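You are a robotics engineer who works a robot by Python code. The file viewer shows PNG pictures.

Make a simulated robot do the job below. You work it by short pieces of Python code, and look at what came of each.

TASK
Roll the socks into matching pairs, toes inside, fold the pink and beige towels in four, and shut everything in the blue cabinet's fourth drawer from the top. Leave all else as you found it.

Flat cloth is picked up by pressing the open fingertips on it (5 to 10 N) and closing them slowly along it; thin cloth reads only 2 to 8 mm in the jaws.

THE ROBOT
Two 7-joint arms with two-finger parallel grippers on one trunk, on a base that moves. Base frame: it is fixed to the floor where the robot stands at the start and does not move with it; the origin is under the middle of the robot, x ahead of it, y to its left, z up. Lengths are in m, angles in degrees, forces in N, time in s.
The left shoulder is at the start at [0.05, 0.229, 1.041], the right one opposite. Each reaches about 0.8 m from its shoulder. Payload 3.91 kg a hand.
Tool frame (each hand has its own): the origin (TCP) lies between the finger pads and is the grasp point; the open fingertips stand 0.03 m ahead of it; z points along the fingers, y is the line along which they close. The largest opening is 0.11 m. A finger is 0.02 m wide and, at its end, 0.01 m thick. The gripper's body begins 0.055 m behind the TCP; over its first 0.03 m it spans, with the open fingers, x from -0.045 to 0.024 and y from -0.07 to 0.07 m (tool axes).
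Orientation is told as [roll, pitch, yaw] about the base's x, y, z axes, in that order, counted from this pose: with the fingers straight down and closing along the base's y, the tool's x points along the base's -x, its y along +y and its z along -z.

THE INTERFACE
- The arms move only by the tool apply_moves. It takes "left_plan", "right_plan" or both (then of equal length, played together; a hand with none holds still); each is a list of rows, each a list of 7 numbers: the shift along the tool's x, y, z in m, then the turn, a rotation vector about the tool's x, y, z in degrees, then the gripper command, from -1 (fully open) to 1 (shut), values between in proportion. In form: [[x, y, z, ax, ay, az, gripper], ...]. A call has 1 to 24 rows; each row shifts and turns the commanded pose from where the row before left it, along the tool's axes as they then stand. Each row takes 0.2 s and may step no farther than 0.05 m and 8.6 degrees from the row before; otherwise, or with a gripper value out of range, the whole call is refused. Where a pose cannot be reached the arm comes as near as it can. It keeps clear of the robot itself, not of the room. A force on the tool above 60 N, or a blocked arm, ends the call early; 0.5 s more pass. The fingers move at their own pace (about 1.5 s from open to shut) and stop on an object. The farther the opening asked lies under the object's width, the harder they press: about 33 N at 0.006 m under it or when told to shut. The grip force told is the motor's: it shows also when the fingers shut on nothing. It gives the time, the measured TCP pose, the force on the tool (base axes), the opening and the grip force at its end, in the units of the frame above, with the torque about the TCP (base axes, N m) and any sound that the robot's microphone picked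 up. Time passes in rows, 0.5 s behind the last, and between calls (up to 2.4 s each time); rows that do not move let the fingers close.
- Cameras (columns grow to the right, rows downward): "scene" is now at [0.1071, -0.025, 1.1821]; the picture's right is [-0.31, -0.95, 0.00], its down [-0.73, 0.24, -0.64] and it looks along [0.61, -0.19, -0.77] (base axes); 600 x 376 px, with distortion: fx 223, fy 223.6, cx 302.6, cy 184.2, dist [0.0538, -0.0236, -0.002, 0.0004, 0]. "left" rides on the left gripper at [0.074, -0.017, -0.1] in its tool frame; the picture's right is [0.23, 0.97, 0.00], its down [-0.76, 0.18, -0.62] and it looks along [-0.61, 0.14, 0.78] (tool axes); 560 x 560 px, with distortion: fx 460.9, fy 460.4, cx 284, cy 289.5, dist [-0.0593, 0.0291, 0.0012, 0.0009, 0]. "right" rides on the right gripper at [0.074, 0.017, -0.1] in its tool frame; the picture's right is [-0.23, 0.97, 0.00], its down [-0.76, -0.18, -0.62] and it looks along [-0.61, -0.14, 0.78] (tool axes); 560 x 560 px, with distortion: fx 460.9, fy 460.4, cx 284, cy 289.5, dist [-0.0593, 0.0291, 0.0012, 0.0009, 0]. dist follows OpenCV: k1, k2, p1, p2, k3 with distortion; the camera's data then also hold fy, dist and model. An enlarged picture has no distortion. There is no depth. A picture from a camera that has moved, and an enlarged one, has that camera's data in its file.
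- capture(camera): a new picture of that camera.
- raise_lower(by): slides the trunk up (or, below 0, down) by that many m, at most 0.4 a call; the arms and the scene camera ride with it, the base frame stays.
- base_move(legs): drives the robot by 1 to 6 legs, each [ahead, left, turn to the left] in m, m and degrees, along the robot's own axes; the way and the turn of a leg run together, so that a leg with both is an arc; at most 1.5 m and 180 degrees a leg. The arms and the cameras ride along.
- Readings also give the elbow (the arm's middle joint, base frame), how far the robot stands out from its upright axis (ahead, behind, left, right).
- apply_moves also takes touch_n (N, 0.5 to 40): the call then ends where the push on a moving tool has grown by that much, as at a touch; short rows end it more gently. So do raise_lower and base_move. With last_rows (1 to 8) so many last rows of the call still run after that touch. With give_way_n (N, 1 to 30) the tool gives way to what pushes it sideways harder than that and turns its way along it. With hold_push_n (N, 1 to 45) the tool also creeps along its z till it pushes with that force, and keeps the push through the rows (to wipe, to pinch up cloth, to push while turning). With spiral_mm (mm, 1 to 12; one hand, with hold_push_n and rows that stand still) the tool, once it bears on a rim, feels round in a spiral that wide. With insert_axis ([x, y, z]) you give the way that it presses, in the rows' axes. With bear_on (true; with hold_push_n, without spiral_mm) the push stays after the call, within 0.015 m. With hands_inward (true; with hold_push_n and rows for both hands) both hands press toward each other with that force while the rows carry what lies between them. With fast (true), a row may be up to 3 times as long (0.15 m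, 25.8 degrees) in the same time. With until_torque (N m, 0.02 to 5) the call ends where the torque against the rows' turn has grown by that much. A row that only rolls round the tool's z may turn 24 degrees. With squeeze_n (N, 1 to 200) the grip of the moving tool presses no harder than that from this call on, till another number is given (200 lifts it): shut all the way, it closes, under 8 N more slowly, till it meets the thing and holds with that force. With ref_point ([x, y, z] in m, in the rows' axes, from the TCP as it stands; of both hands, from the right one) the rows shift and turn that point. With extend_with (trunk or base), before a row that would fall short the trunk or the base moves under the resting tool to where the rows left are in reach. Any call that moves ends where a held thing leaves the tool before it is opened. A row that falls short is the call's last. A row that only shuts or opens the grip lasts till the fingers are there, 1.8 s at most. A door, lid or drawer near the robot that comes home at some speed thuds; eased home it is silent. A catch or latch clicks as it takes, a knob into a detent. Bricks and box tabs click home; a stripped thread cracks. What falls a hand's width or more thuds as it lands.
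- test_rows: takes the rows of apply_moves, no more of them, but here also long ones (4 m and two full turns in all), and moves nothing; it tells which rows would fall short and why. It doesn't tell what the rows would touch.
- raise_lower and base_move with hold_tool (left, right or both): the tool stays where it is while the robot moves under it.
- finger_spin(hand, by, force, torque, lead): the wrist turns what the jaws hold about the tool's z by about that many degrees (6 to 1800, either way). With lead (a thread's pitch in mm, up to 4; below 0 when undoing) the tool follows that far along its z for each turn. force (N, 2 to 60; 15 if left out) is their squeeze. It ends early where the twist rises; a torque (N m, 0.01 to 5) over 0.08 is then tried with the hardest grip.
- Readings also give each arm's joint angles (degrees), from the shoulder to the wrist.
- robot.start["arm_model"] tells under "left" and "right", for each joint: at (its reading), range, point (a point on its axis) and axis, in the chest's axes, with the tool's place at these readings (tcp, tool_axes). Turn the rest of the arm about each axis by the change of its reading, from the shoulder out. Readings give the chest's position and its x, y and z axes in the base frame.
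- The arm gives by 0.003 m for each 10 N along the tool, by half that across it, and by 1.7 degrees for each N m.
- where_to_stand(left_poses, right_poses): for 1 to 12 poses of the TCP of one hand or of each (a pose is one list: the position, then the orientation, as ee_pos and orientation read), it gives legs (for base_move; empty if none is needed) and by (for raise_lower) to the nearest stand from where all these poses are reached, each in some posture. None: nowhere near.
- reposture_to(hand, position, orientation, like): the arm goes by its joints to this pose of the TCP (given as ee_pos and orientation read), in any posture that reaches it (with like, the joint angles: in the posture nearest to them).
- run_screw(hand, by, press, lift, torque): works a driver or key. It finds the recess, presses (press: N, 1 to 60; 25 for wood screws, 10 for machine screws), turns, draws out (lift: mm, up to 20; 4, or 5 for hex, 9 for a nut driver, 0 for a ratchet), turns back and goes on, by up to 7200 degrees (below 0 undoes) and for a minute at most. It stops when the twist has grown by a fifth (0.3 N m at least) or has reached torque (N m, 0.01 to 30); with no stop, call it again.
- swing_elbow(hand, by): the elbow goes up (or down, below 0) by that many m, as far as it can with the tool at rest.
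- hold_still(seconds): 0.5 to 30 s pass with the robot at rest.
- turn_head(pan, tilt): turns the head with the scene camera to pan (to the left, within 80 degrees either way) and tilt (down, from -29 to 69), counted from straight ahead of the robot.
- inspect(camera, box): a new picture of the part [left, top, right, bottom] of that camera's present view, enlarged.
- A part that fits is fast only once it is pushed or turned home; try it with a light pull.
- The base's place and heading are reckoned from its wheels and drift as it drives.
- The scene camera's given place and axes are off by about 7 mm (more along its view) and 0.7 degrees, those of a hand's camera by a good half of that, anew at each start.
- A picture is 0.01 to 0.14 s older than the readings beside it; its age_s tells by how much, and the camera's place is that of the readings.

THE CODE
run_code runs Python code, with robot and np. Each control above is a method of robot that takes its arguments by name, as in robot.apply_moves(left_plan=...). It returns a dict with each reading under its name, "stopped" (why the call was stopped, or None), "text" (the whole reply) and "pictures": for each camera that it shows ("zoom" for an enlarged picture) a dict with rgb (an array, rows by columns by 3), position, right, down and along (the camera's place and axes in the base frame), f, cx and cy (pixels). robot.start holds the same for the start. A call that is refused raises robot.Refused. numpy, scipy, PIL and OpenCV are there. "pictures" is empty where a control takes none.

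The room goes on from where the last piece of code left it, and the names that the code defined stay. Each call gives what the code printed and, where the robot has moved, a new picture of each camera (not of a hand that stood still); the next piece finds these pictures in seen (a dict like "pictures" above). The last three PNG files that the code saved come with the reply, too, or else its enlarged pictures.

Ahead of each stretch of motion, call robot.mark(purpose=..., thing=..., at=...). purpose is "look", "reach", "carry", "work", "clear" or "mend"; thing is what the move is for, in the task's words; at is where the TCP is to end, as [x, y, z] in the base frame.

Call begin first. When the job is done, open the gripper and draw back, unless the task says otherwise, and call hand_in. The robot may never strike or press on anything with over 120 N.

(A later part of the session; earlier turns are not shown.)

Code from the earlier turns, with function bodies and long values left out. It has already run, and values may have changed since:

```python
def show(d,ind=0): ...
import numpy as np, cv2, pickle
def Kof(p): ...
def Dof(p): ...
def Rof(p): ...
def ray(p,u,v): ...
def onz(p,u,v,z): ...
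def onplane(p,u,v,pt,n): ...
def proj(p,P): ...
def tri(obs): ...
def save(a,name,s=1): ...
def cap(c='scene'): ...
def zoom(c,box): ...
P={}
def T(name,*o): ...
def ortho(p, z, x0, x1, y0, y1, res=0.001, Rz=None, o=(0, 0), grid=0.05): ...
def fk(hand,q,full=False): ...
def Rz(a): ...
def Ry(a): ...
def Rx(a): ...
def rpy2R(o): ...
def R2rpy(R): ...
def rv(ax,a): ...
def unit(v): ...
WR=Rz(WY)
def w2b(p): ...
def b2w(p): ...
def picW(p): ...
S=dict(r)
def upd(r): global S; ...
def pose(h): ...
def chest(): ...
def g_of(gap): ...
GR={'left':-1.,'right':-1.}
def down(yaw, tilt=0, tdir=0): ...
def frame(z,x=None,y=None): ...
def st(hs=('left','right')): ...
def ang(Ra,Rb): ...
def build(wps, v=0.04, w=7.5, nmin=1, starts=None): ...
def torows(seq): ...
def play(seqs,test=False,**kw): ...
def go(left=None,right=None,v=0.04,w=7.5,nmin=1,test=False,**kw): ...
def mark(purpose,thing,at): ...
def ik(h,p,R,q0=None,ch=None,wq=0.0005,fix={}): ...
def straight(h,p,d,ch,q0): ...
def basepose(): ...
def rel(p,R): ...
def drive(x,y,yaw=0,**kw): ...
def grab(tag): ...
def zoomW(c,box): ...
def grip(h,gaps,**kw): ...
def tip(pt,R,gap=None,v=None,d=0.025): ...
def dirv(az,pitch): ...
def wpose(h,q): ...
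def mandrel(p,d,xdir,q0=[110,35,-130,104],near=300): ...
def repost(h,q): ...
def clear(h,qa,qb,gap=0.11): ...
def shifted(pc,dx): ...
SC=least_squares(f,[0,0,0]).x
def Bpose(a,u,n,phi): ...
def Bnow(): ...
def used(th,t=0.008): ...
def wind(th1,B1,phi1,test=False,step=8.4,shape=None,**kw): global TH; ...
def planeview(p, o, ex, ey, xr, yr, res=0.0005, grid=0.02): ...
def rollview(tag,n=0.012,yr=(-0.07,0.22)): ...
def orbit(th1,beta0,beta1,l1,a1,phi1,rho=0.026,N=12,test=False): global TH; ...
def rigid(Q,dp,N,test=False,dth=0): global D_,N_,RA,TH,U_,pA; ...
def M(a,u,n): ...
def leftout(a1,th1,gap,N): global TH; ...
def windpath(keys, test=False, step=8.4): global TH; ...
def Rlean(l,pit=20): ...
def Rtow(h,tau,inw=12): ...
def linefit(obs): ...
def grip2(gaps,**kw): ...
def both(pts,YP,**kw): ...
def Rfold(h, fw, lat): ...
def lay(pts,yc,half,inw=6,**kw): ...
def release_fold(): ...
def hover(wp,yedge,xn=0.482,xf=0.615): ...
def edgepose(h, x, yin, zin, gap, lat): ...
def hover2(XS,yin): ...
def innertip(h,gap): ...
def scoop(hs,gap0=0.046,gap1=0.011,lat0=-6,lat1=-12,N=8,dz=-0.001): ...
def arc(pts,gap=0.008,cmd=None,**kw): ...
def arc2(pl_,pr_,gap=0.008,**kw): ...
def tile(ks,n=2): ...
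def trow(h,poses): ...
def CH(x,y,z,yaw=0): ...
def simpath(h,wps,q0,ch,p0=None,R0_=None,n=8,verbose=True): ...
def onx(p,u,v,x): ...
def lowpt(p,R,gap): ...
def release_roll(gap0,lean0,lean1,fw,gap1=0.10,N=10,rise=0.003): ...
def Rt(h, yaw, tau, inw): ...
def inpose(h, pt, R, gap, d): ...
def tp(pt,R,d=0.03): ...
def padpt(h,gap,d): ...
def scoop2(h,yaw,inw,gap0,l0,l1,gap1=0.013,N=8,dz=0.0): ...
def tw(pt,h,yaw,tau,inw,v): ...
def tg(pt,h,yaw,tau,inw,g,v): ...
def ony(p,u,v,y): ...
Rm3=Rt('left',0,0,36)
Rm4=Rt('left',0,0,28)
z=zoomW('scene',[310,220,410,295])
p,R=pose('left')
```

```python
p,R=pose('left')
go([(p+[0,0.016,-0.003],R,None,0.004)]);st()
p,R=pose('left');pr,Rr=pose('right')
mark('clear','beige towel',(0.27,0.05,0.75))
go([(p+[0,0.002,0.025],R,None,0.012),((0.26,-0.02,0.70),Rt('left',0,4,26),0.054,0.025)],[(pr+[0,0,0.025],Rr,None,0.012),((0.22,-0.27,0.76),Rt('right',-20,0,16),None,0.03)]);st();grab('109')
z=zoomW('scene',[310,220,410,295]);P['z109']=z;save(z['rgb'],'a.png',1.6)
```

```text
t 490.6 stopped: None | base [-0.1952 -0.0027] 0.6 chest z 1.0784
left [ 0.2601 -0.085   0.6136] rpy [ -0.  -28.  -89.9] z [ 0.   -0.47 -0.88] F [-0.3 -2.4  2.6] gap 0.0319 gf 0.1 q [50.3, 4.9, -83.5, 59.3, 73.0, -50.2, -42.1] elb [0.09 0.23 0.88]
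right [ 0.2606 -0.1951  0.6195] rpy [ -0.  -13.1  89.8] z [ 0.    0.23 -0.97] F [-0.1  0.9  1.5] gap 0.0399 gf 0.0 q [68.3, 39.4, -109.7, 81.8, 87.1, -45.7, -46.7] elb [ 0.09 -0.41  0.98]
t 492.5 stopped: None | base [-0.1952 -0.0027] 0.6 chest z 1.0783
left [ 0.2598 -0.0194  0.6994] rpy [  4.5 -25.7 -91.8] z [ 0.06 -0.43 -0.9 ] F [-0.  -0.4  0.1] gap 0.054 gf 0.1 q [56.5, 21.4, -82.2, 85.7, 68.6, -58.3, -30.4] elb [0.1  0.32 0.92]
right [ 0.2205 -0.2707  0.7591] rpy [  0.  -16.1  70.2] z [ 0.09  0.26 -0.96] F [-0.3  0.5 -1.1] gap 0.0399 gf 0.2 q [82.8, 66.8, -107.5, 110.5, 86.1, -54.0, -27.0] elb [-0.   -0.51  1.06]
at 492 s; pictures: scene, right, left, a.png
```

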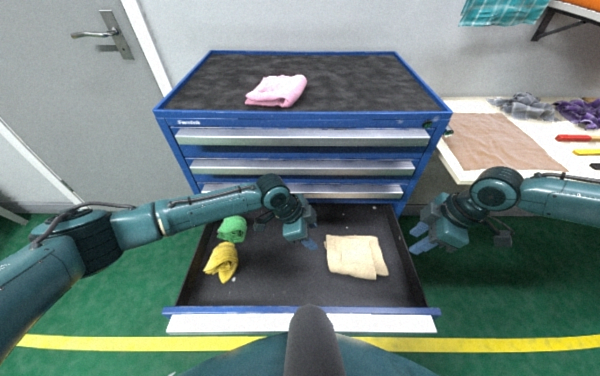

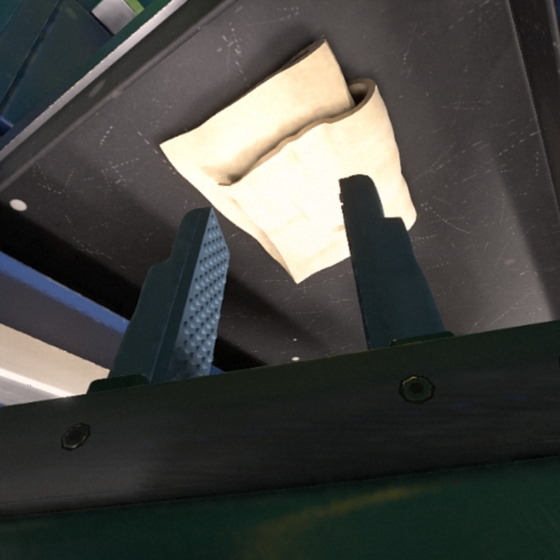

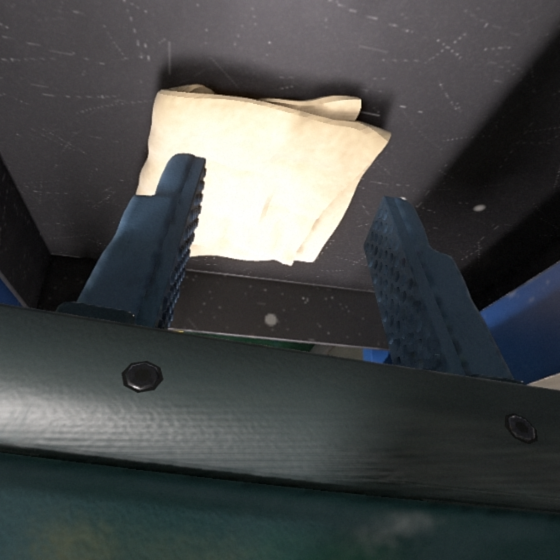

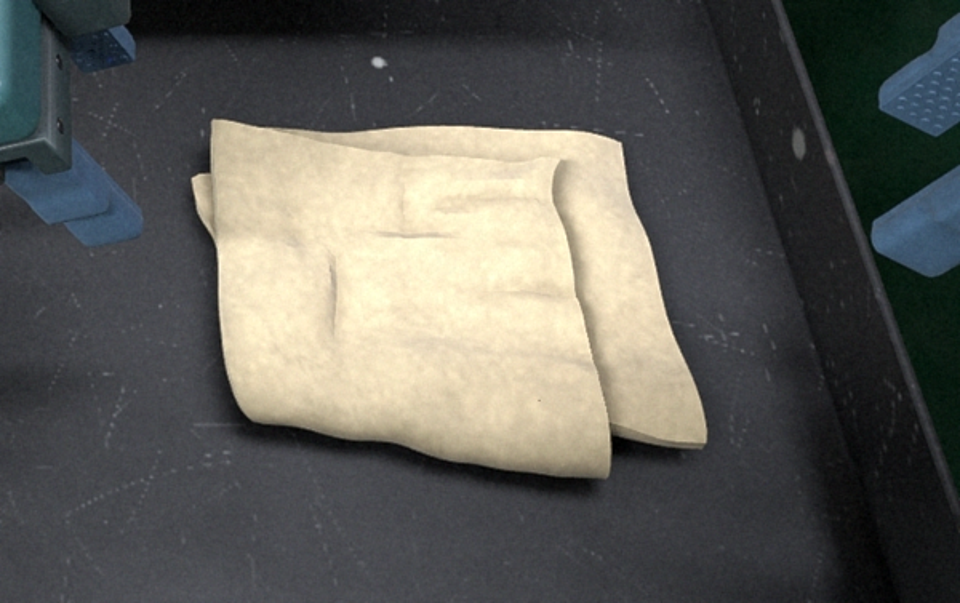

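```python
Rg2=Rt('left',-11,11,6);eg2=inpose('left',(0.489,0.085,0.966),Rg2,0.054,dirv(-11,0))
Lw=[((0.265,0.06,0.86),Rt('left',-3,10,16),0.054,0.04),((0.30,0.10,1.03),Rt('left',-8,16,8),0.054,0.04),((0.39,0.105,1.055),Rt('left',-10,14,6),0.054,0.035),(eg2+[-0.008,0,0.04],Rg2,0.054,0.025)]
t=go(Lw,test=True)
if 'fall short' not in t['text']:
    mark('reach','pink towel',eg2)
    go(Lw);st(['left']);grab('110')
    z=zoomW('scene',[235,50,315,115]);save(z['rgb'],'a.png',1.4)
    a=ortho(P['l110'],0.966,0.40,0.62,0.0,0.18,0.0004,grid=0.02);save(a,'b.png',1.3)
```

```text
15 rows; every row is in reach
t 495.9 stopped: None | base [-0.1952 -0.0027] 0.6 chest z 1.0793
left [0.4518 0.0936 1.0303] rpy [  10.7   -5.9 -102.5] z [ 0.16 -0.14 -0.98] F [-0.  -0.5  0.3] gap 0.054 gf 0.0 q [98.6, 5.6, -73.2, 34.6, 83.0, -95.2, -73.3] elb [0.16 0.24 1.13]
at 496 s; pictures: scene, left, a.png, b.png
```

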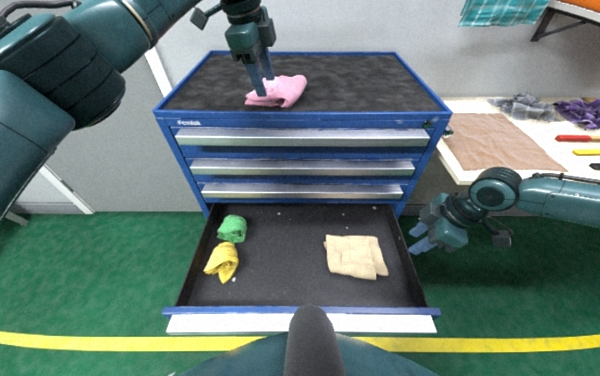

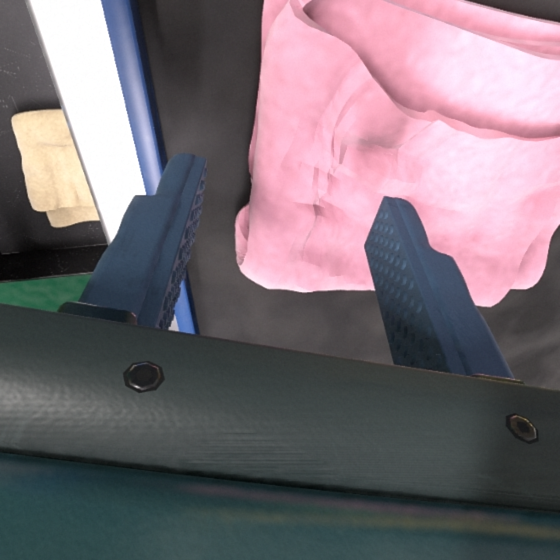

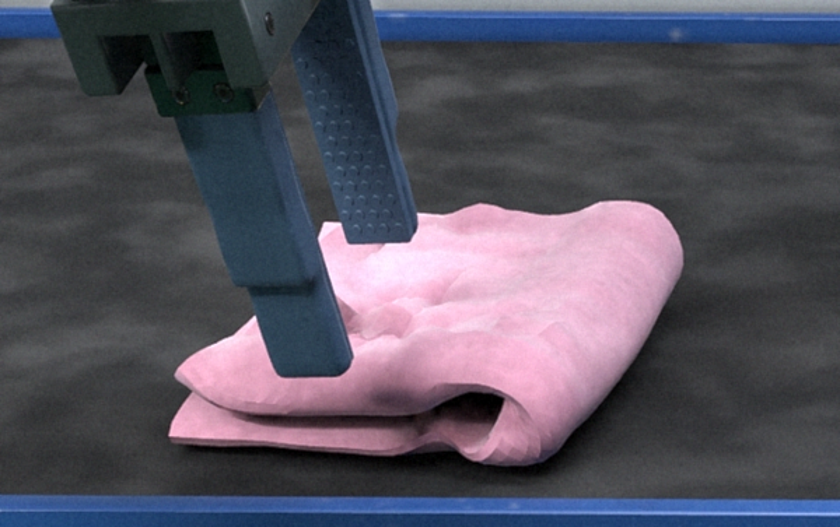

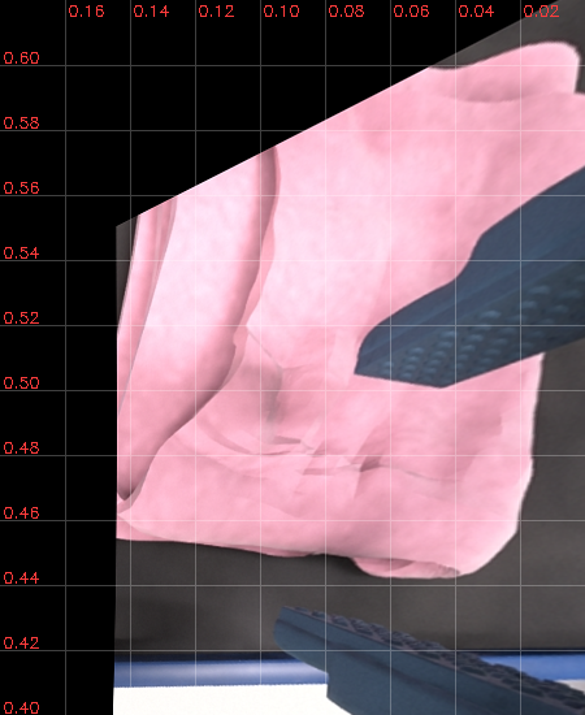

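```python
Rg2=Rt('left',-7,11.5,6);eg2=inpose('left',(0.494,0.078,0.972),Rg2,0.052,dirv(-7,0))
go([(eg2+[-0.001,0,0.016],Rg2,0.05,0.015),(eg2,Rg2,0.05,0.008)])
r=upd(robot.apply_moves(left_plan=[[0,0,0,0,0,0,GR['left']]]*6,hold_push_n=5));st(['left']);grab('111')
gp=S['left_finger_gap'];print(padpt('left',gp,dirv(-7,0)),padpt('left',gp,dirv(173,0)),WR.T@np.array(S['left_ft_torque']))
z=zoomW('scene',[235,50,315,115]);save(z['rgb'],'a.png',1.4)
```

```text
t 498.5 stopped: None | base [-0.1952 -0.0027] 0.6 chest z 1.0793
left [0.4642 0.0843 0.9922] rpy [ 11.9  -6.1 -98.2] z [ 0.19 -0.13 -0.97] F [-0.7  0.2  3.4] gap 0.0502 gf 0.1 q [94.9, 4.3, -73.7, 34.0, 80.3, -90.1, -69.0] elb [0.16 0.23 1.11]
[0.4943 0.0774 0.9671] [0.4455 0.0833 0.9568] [ 0.023  -0.1279  0.03  ]
at 499 s; pictures: scene, left, a.png
```

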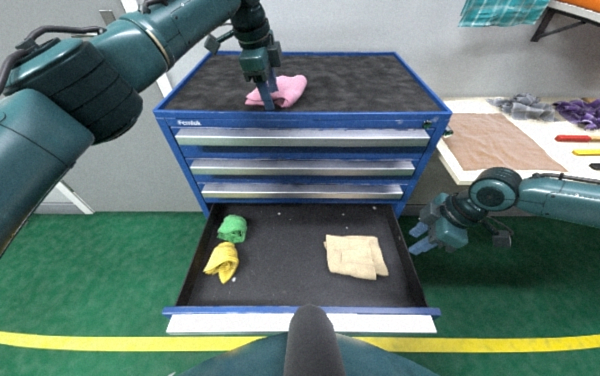

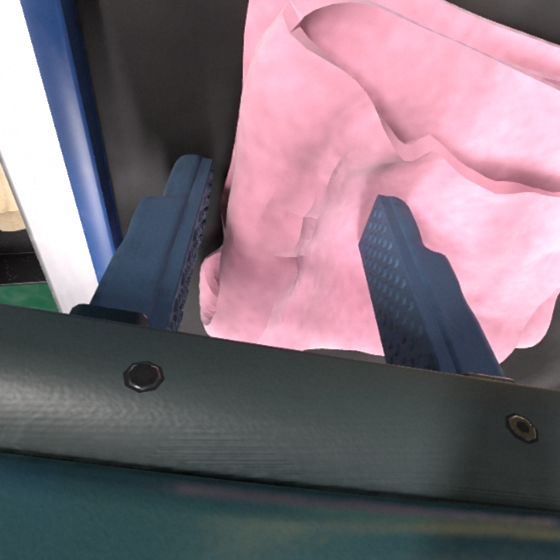

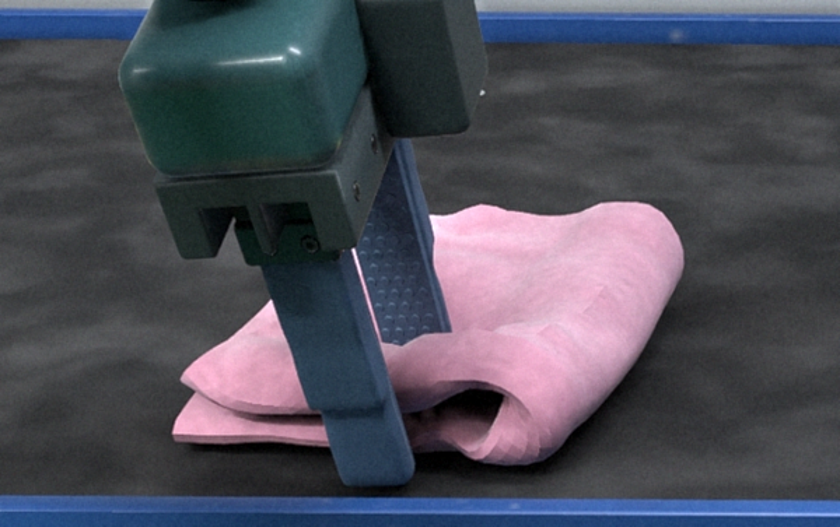

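```python
scoop2('left',-7,6,0.0502,11.8,24,dz=-0.0005);st(['left']);grab('112')
z1_=zoomW('scene',[235,50,315,115])
mark('carry','pink towel',(0.257,-0.02,0.62))
if S['left_finger_gap']>0.007:
    go([tw((0.486,0.079,0.995),'left',-7,26,6,0.012),tw((0.483,0.08,1.045),'left',-7,28,6,0.016)]);st(['left']);grab('113')
z=zoomW('scene',[220,25,330,115]);save(z1_['rgb'],'a.png',1.4);save(z['rgb'],'b.png',1.6)
```

```text
t 500.9 stopped: None | base [-0.1952 -0.0027] 0.6 chest z 1.0793
left [0.4773 0.0823 0.9916] rpy [ 24.2  -5.3 -99.6] z [ 0.39 -0.15 -0.91] F [ 0.5 -0.2  2.6] gap 0.0201 gf 3.8 q [92.0, 12.0, -74.2, 50.8, 74.4, -80.0, -61.3] elb [0.16 0.27 1.1 ]
t 502.7 stopped: None | base [-0.1952 -0.0027] 0.6 chest z 1.0793
left [0.4693 0.0844 1.0706] rpy [ 27.9  -5.4 -99.5] z [ 0.45 -0.16 -0.88] F [-0.1 -0.4 -0.3] gap 0.0171 gf 6.3 q [98.3, 12.7, -70.8, 52.4, 74.3, -84.6, -60.2] elb [0.15 0.28 1.13]
at 503 s; pictures: scene, left, a.png, b.png
```

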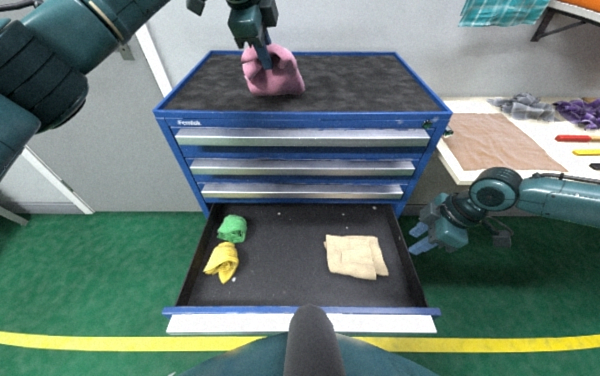

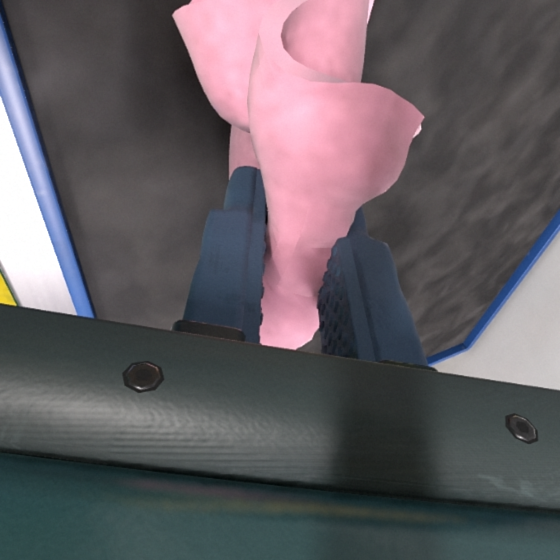

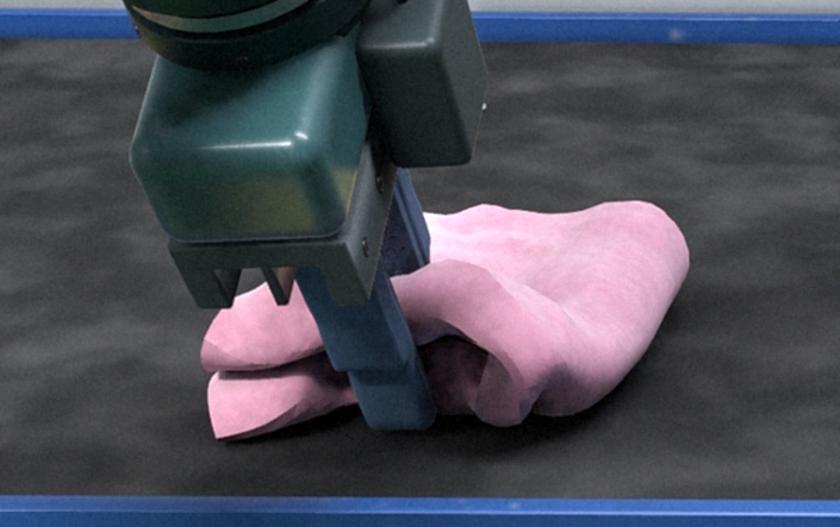

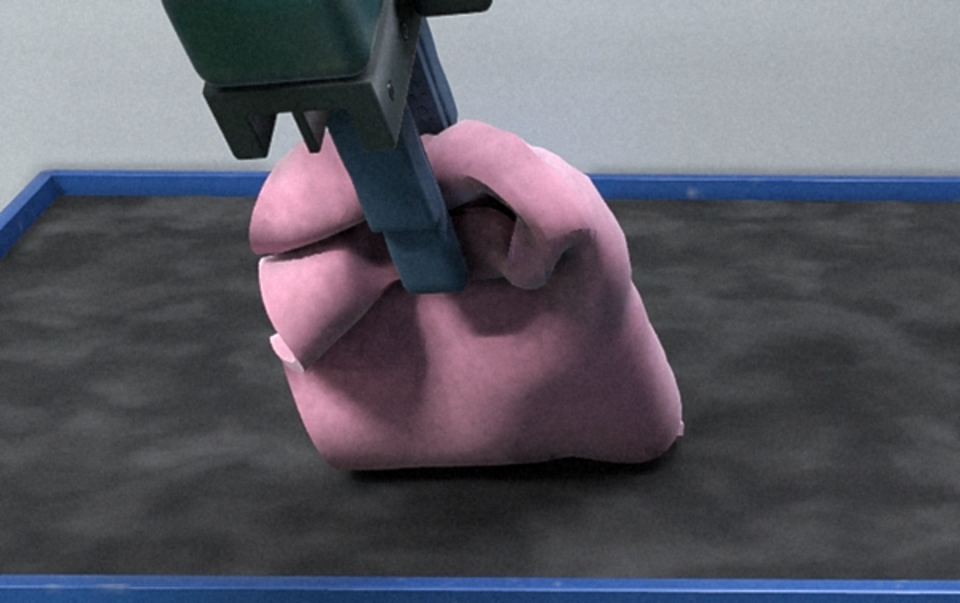

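```python
Lw=[tw((0.46,0.082,1.10),'left',-6,28,6,0.02),tw((0.42,0.085,1.14),'left',-2,28,6,0.022),tw((0.31,0.10,1.125),'left',20,22,7,0.028),tw((0.265,0.125,0.96),'left',70,12,8,0.03),tw((0.26,0.14,0.83),'left',90,10,6,0.03),tw((0.26,0.145,0.775),'left',90,10,6,0.015)]
t=go(Lw,test=True)
if 'fall short' not in t['text']:
    go(Lw,w=6,squeeze_n=14);st(['left']);grab('114')
    z=zoomW('scene',[190,160,330,300]);P['z114']=z;save(z['rgb'],'a.png',1.6)
    print(proj(P['r114'],[[0.26,0.145,0.65]]))
```

```text
25 rows; every row is in reach
t 509.0 stopped: None | base [-0.1952 -0.0027] 0.6 chest z 1.0786
left [0.2572 0.1409 0.8041] rpy [10.  -5.9 -1.1] z [ 0.1   0.17 -0.98] F [ 0.  -0.6  0.1] gap 0.0125 gf 12.0 q [89.5, 32.1, -105.6, 103.0, 77.0, -82.2, 72.0] elb [0.12 0.38 1.07]
[[450.2833 396.5152]]
at 510 s; pictures: scene, left, a.png
```

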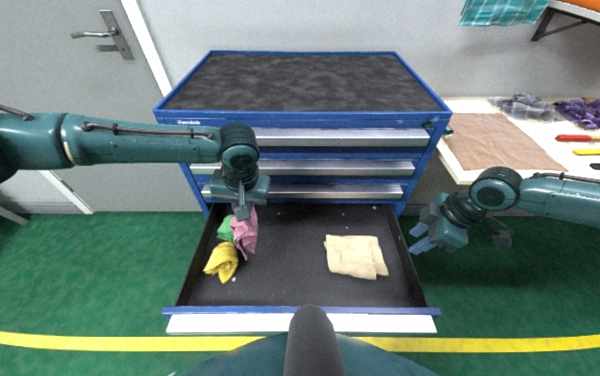

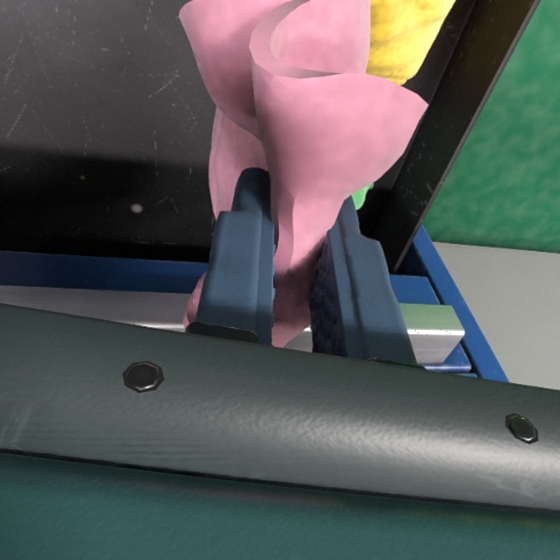

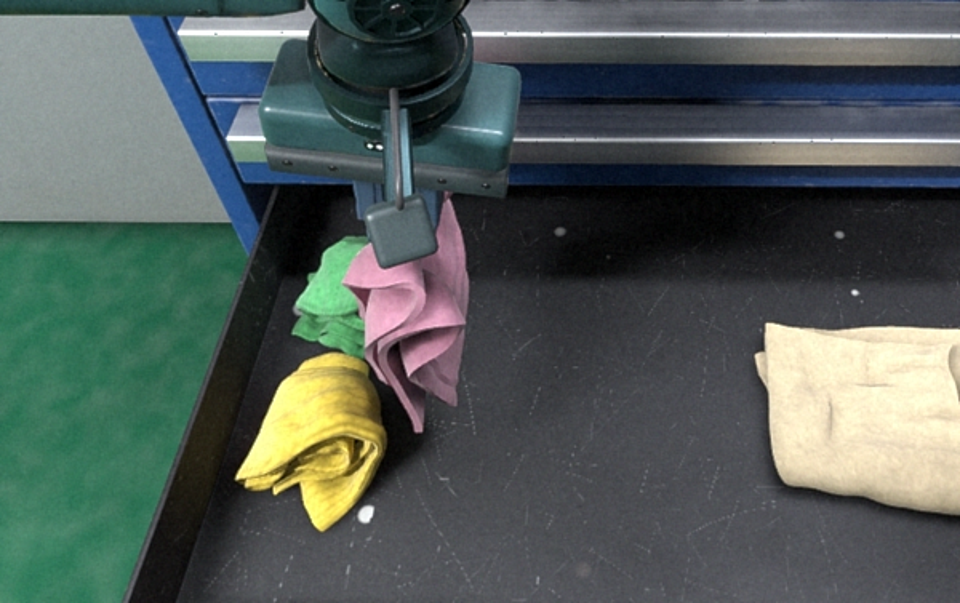

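```python
Lw=[tw((0.255,0.140,0.755),'left',90,11,6,0.012),tw((0.253,0.135,0.728),'left',90,14,6,0.012),tw((0.252,0.112,0.70),'left',90,20,6,0.014),tw((0.252,0.072,0.66),'left',90,27,6,0.016)]
L2=[tw((0.252,0.04,0.636),'left',90,31,6,0.012),tw((0.252,0.012,0.612),'left',90,33,6,0.012),tw((0.252,0.0,0.60),'left',90,34,6,0.008)]
t=go(Lw+L2,test=True)
go(Lw,w=6);st(['left']);grab('115')
z=zoomW('scene',[200,200,320,300]);P['z115']=z;save(z['rgb'],'a.png',1.6)
```

```text
20 rows; every row is in reach
t 512.4 stopped: None | base [-0.1952 -0.0027] 0.6 chest z 1.0782
left [0.2487 0.0587 0.6859] rpy [27.3 -5.4 -2.9] z [ 0.11  0.45 -0.88] F [-0.2 -0.1  0.2] gap 0.0125 gf 12.1 q [76.1, 3.3, -114.7, 76.3, 69.7, -87.9, 79.1] elb [0.15 0.23 1.  ]
at 513 s; pictures: scene, left, a.png
```

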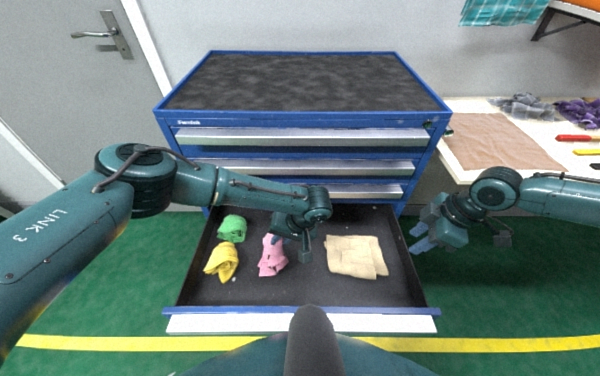

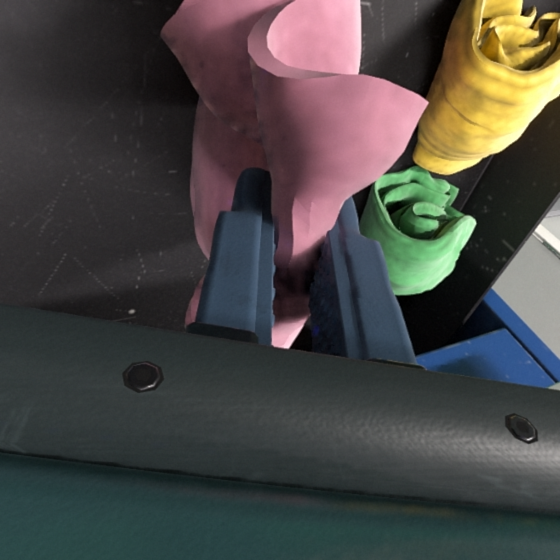

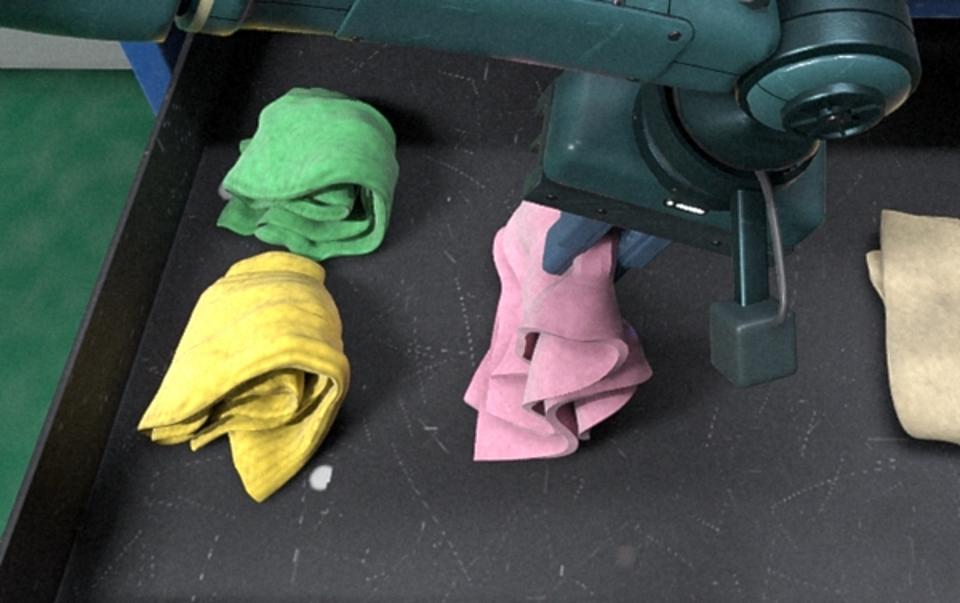

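```python
L2=[tw((0.252,0.035,0.64),'left',90,30,6,0.012),tw((0.252,0.003,0.615),'left',90,32,6,0.012),tw((0.252,-0.012,0.602),'left',90,32,6,0.008)]
t=go(L2,test=True)
if 'fall short' not in t['text']:
    go(L2,w=6);st(['left']);grab('116')
    z=zoomW('scene',[230,205,340,300]);P['z116']=z;save(z['rgb'],'a.png',1.6)
```

```text
10 rows; every row is in reach
t 514.8 stopped: None | base [-0.1952 -0.0027] 0.6 chest z 1.0785
left [ 0.249  -0.0284  0.6287] rpy [31.9 -4.9 -2.8] z [ 0.1   0.52 -0.85] F [-0.  -0.4  0.1] gap 0.0125 gf 12.1 q [62.8, -21.2, -117.7, 37.1, 68.8, -87.1, 68.6] elb [0.1  0.1  0.94]
at 515 s; pictures: scene, left, a.png
```

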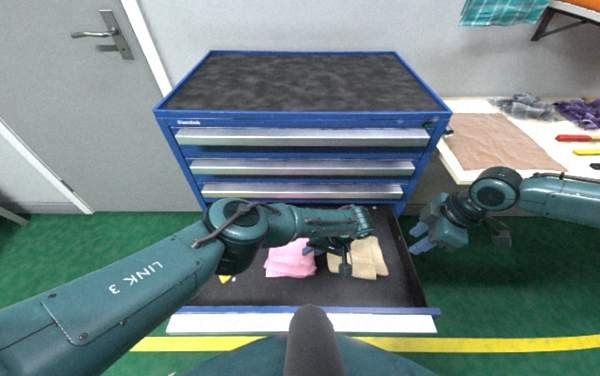

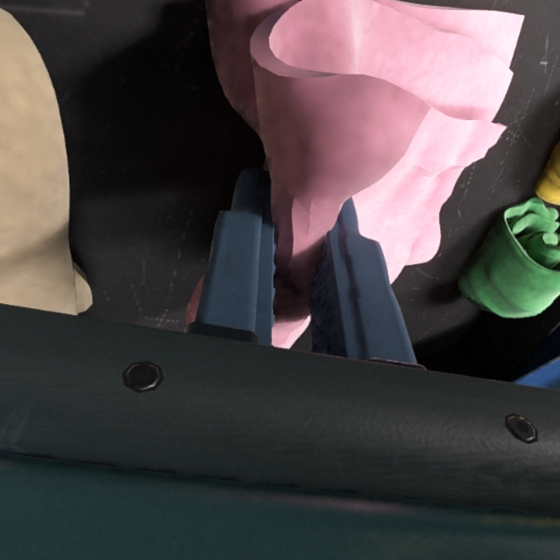

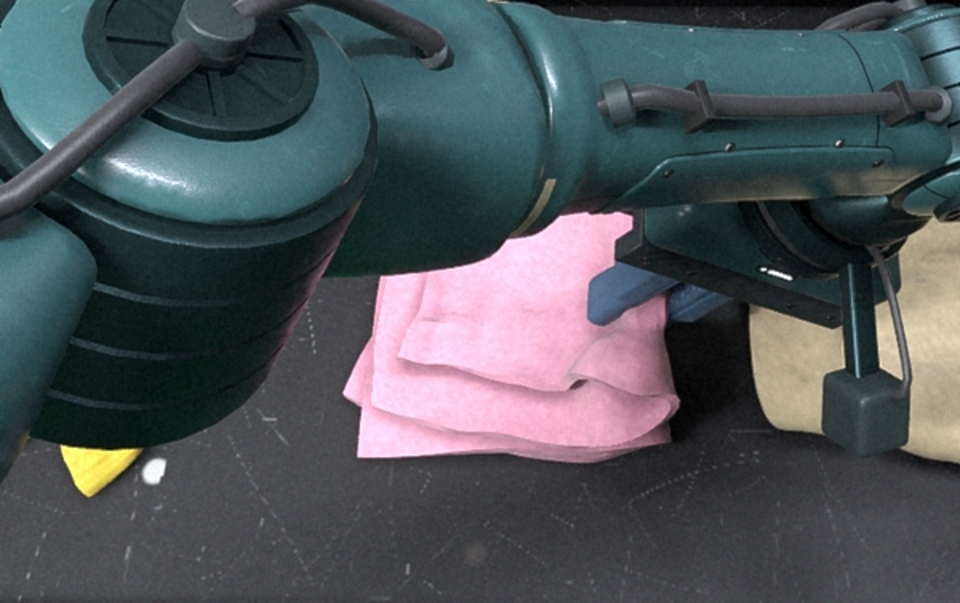

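```python
mark('clear','pink towel',(0.25,-0.03,0.70))
Lw=[tg((0.252,-0.013,0.603),'left',90,31,6,0.03,0.0006),tg((0.252,-0.031,0.606),'left',90,22,6,0.05,0.004),tg((0.25,-0.038,0.635),'left',90,18,6,0.05,0.008),tg((0.245,-0.03,0.675),'left',90,12,6,0.05,0.015)]
t=go(Lw,test=True)
if 'fall short' not in t['text']:
    go(Lw,w=6,squeeze_n=200);st(['left']);grab('117')
    z=zoomW('scene',[230,205,340,300]);P['z117']=z;save(z['rgb'],'a.png',1.6)
```

```text
11 rows; every row is in reach
t 517.7 stopped: None | base [-0.1952 -0.0027] 0.6 chest z 1.0785
left [ 0.2418 -0.036   0.7038] rpy [12.  -6.3 -1.4] z [ 0.11  0.21 -0.97] F [ 0.  -0.7  0.1] gap 0.0505 gf 0.0 q [74.1, -1.5, -105.8, 74.4, 69.5, -81.9, 80.7] elb [0.15 0.2  0.99]
at 518 s; pictures: scene, left, a.png
```

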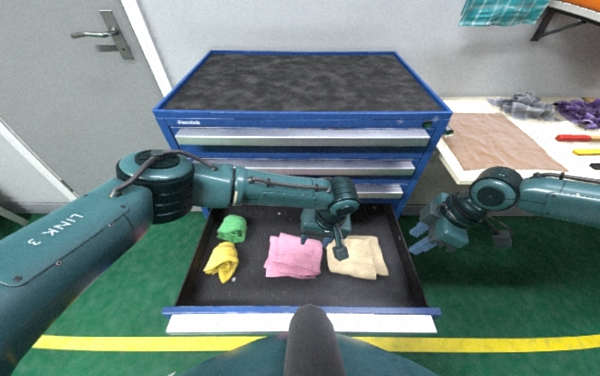

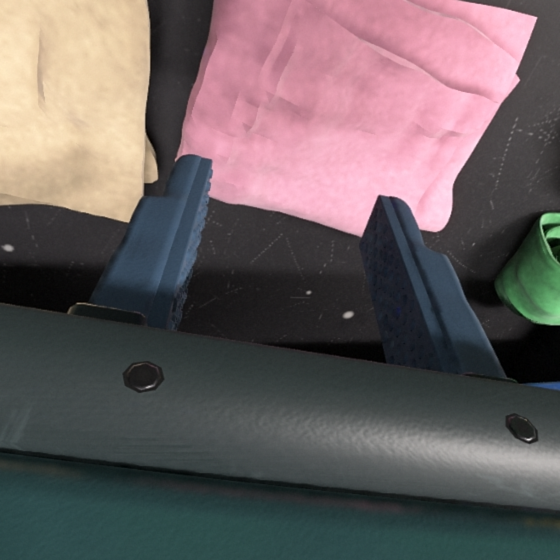

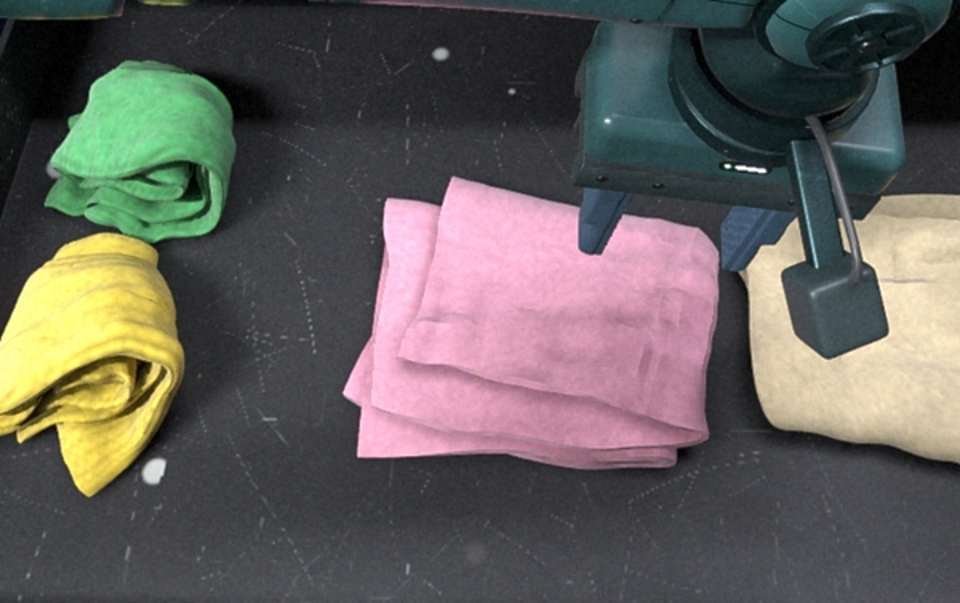

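```python
z=zoomW('scene',[255,222,335,290]);P['z117b']=z;zs=shifted(z,SC)
a=ortho(zs,0.582,0.17,0.37,-0.08,0.16,0.0004,grid=0.02);b_=ortho(P['l117'],0.582,0.17,0.37,-0.08,0.16,0.0004,grid=0.02)
save(np.hstack([a,b_]),'a.png',1.3)
z=zoomW('left',[330,0,560,240]);save(z['rgb'],'b.png',1.6)
uv=proj(P['r117'],[[0.26,0.04,0.585]]);print(uv)
z=zoomW('right',[200,180,440,380]);save(z['rgb'],'c.png',1.6)
```

```text
[[404.4083 304.6608]]
at 518 s; pictures: a.png, b.png, c.png
```

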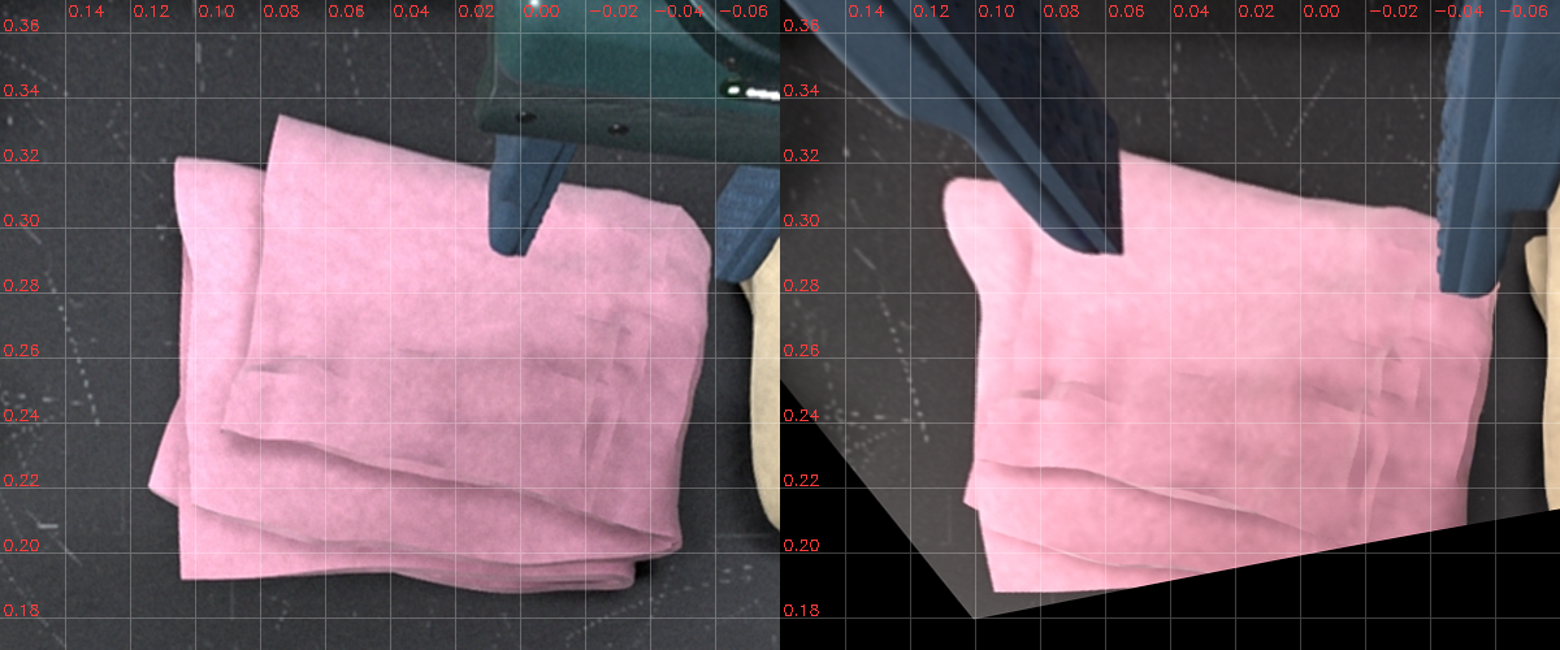

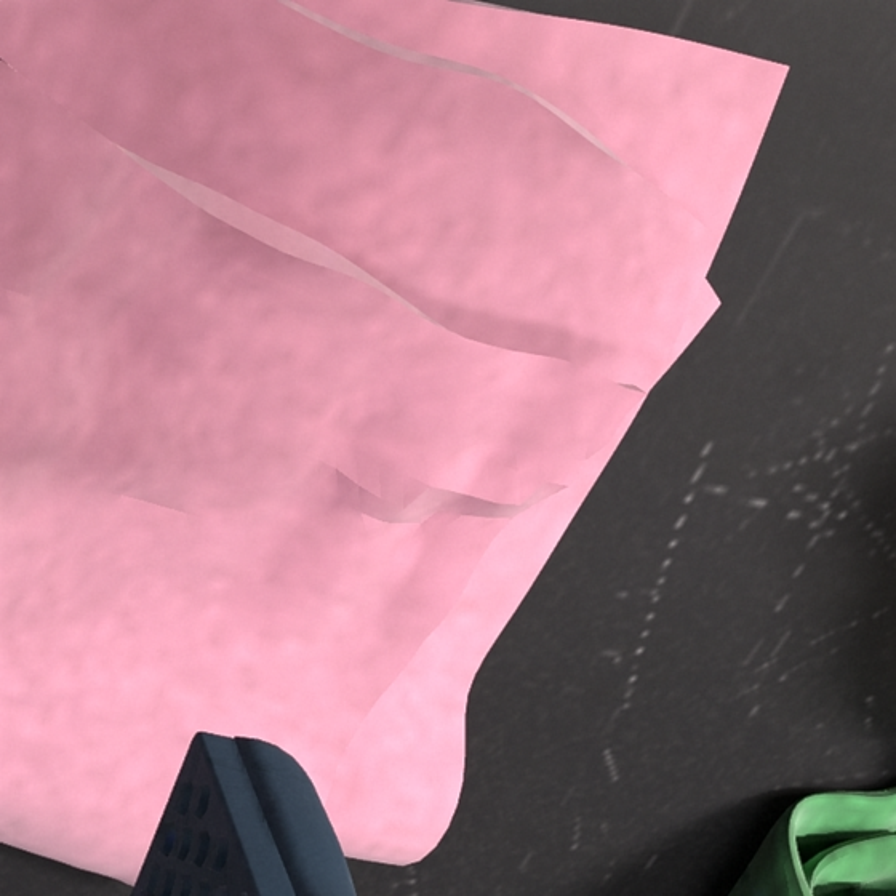

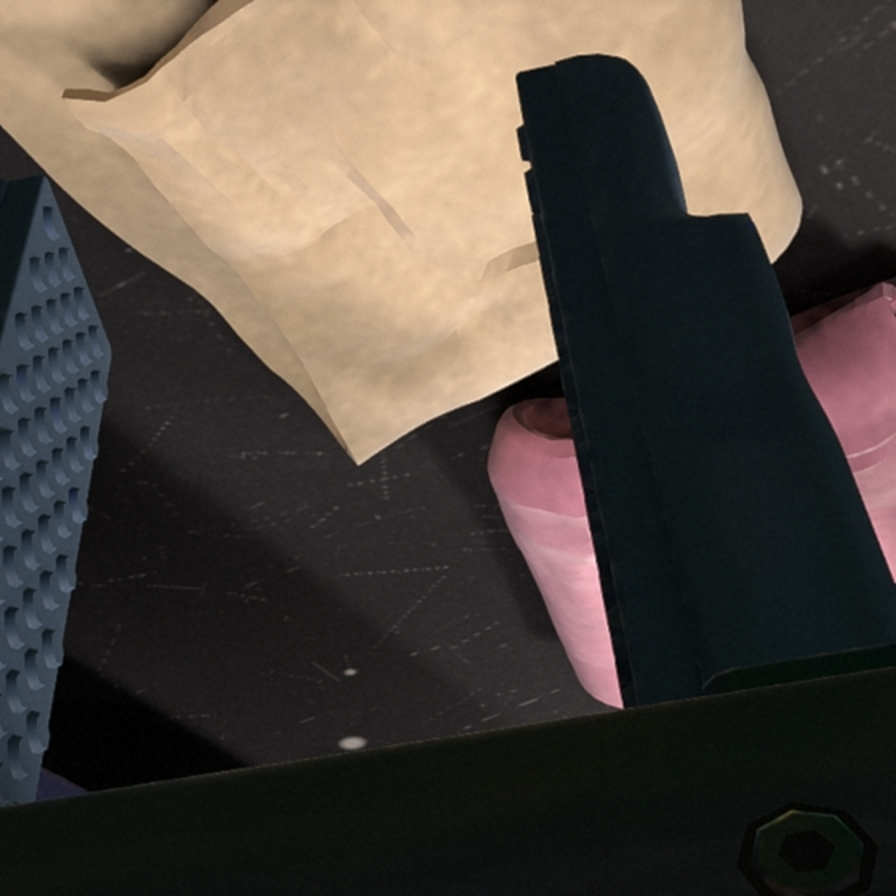

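```python
zg=zoomW('scene',[208,205,258,252]);zy=zoomW('scene',[196,236,246,286]);P['zg117']=zg;P['zy117']=zy
h_=min(zg['rgb'].shape[0],zy['rgb'].shape[0])
save(np.hstack([zg['rgb'][:h_],zy['rgb'][:h_]]),'a.png',1.8)
save(P['l115']['rgb'][0:320,340:560],'b.png',3)
for z_ in(0.60,0.62,0.64,0.66):
    print(z_,'green far top: left cam',onz(P['l115'],415,295,z_),'scene',onz(shifted(P['z115'],SC),320/1.6,90/1.6,z_))
```

```text
0.6 green far top: left cam [0.3935 0.2541 0.6   ] scene [0.3907 0.235  0.6   ]
0.62 green far top: left cam [0.3648 0.2224 0.62  ] scene [0.3756 0.2272 0.62  ]
0.64 green far top: left cam [0.3362 0.1908 0.64  ] scene [0.3605 0.2195 0.64  ]
0.66 green far top: left cam [0.3075 0.1591 0.66  ] scene [0.3453 0.2117 0.66  ]
at 518 s; pictures: b.png
```

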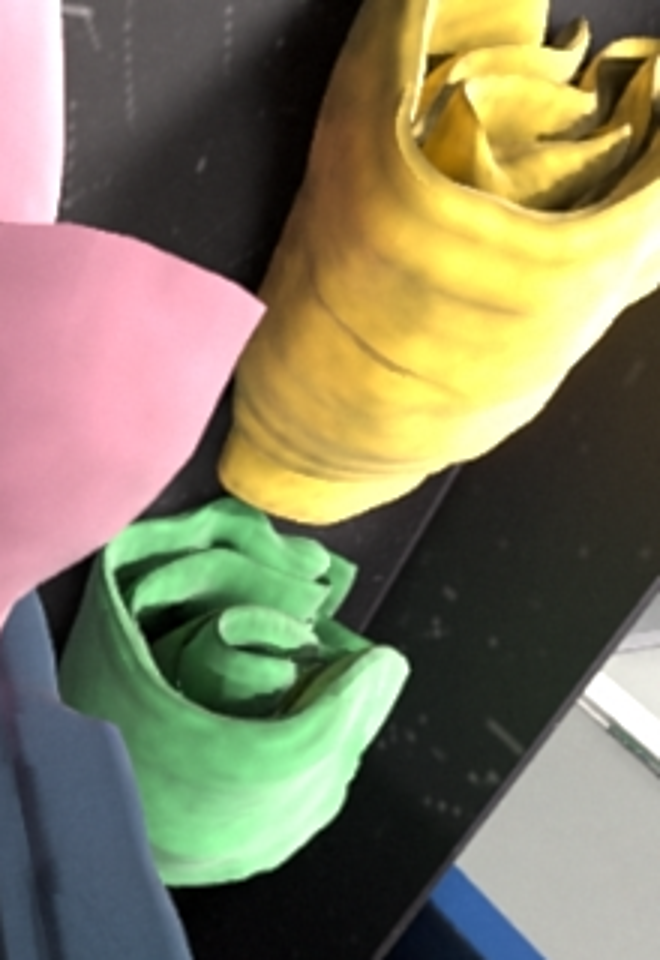

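```python
save(np.hstack([zg['rgb'][:h_],zy['rgb'][:h_]]),'rolls.png',1.8)
T('green arch',(P['l115'],340+255/3,718/3),(shifted(P['z115'],SC),345/1.6,183/1.6))
T('yellow arch',(P['l115'],340+530/3,212/3),(shifted(P['z115'],SC),300/1.6,365/1.6))
ch=chest();st(['right'])
# right fingertips, shut, push on the handle's front
for yy,az in((-0.20,25),(-0.23,20)):
    print(yy)
    Ra=Rt('right',0,25,12);Rb_=Rt('right',0,55,12);Rc_=frame(dirv(az,12),x=(0,-1,0))
    simpath('right',[tp((0.08,yy-0.03,0.72),Ra),tp((0.03,yy,0.64),Ra),tp((0.2,yy,0.642),Rb_),tp((0.30,yy,0.642),Rc_),tp((0.385,yy,0.642),Rc_)],S['right_joint angles'],ch)
```

```text
green arch [0.3149 0.2018 0.6196] [0.0024 0.0024]
yellow arch [0.2154 0.1994 0.6213] [0.0035 0.0035]
t 517.7 stopped: None | base [-0.1952 -0.0027] 0.6 chest z 1.0785
right [ 0.2201 -0.2703  0.7587] rpy [  0.1 -16.1  70.3] z [ 0.09  0.26 -0.96] F [-0.5  0.8 -1.1] gap 0.0399 gf 0.1 q [82.8, 66.7, -107.5, 110.4, 86.2, -54.0, -27.1] elb [-0.   -0.51  1.06]
-0.2
   [ 0.068 -0.236  0.747] [  65.   81. -117.  143.   18.  -47.   -5.] err 0.0148 2.0 margin 1.0
   [ 0.018 -0.206  0.667] [  44.   67. -118.  138.  -11.  -58.   15.] err 0.0124 1.5 margin 6.0
   [ 0.176 -0.206  0.659] [  44.   58. -109.  117.  -36.  -56.   28.] err 0.0 0.0 margin 27.0
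   [ 0.273 -0.212  0.648] [  44.   49. -108.   88.  -76.  -48.   61.] err 0.0 0.0 margin 39.0
   [ 0.358 -0.212  0.648] [  50.   41. -106.   72.  -79.  -40.   72.] err 0.0 0.0 margin 41.0
-0.23
   [ 0.068 -0.266  0.747] [  64.   89. -116.  143.   21.  -42.  -11.] err 0.0079 1.3 margin 1.0
   [ 0.018 -0.236  0.667] [  45.   74. -119.  137.  -12.  -51.   14.] err 0.0059 0.9 margin 7.0
   [ 0.176 -0.236  0.659] [  44.   62. -109.  116.  -39.  -51.   31.] err 0.0 0.0 margin 28.0
   [ 0.272 -0.24   0.648] [  43.   52. -106.   89.  -74.  -51.   59.] err 0.0 0.0 margin 41.0
   [ 0.357 -0.24   0.648] [  48.   43. -104.   73.  -75.  -42.   68.] err 0.0 0.0 margin 43.0
at 518 s; pictures: none, as the robot has not moved
```

```python
save(np.hstack([zg['rgb'][:h_],zy['rgb'][:h_]]),'rolls.png',1.2)
Rp0=frame(dirv(35,12),x=(0,-1,0));Rp1=frame(dirv(22,10),x=(0,-1,0))
Rw=[((0.12,-0.32,0.75),frame(dirv(50,50),x=(0,-1,0)),0.0,0.03),((0.01,-0.275,0.70),frame(dirv(40,22),x=(0,-1,0)),0.0,0.03),tip((0.022,-0.235,0.646),Rp0,0.0,0.025,0.03),tip((0.035,-0.23,0.642),Rp0,0.0,0.01,0.03)]
Lw=[((0.235,0.03,0.78),down(0,8,0),0.06,0.03),((0.21,0.20,0.85),down(0,5,0),0.06,0.04),((0.19,0.31,0.87),down(0,5,0),0.06,0.04),((0.185,0.32,0.87),down(0,5,0),0.06,0.04)]
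push=[tip((0.08,-0.23,0.642),Rp0,0.0,0.01,0.03),tip((0.38,-0.227,0.642),Rp1,0.0,0.03,0.03)]
t=go(right=Rw+push,test=True);t2=go(Lw,Rw,test=True)
```

```text
28 rows; every row is in reach
15 rows; every row is in reach
at 518 s; pictures: scene, rolls.png
```

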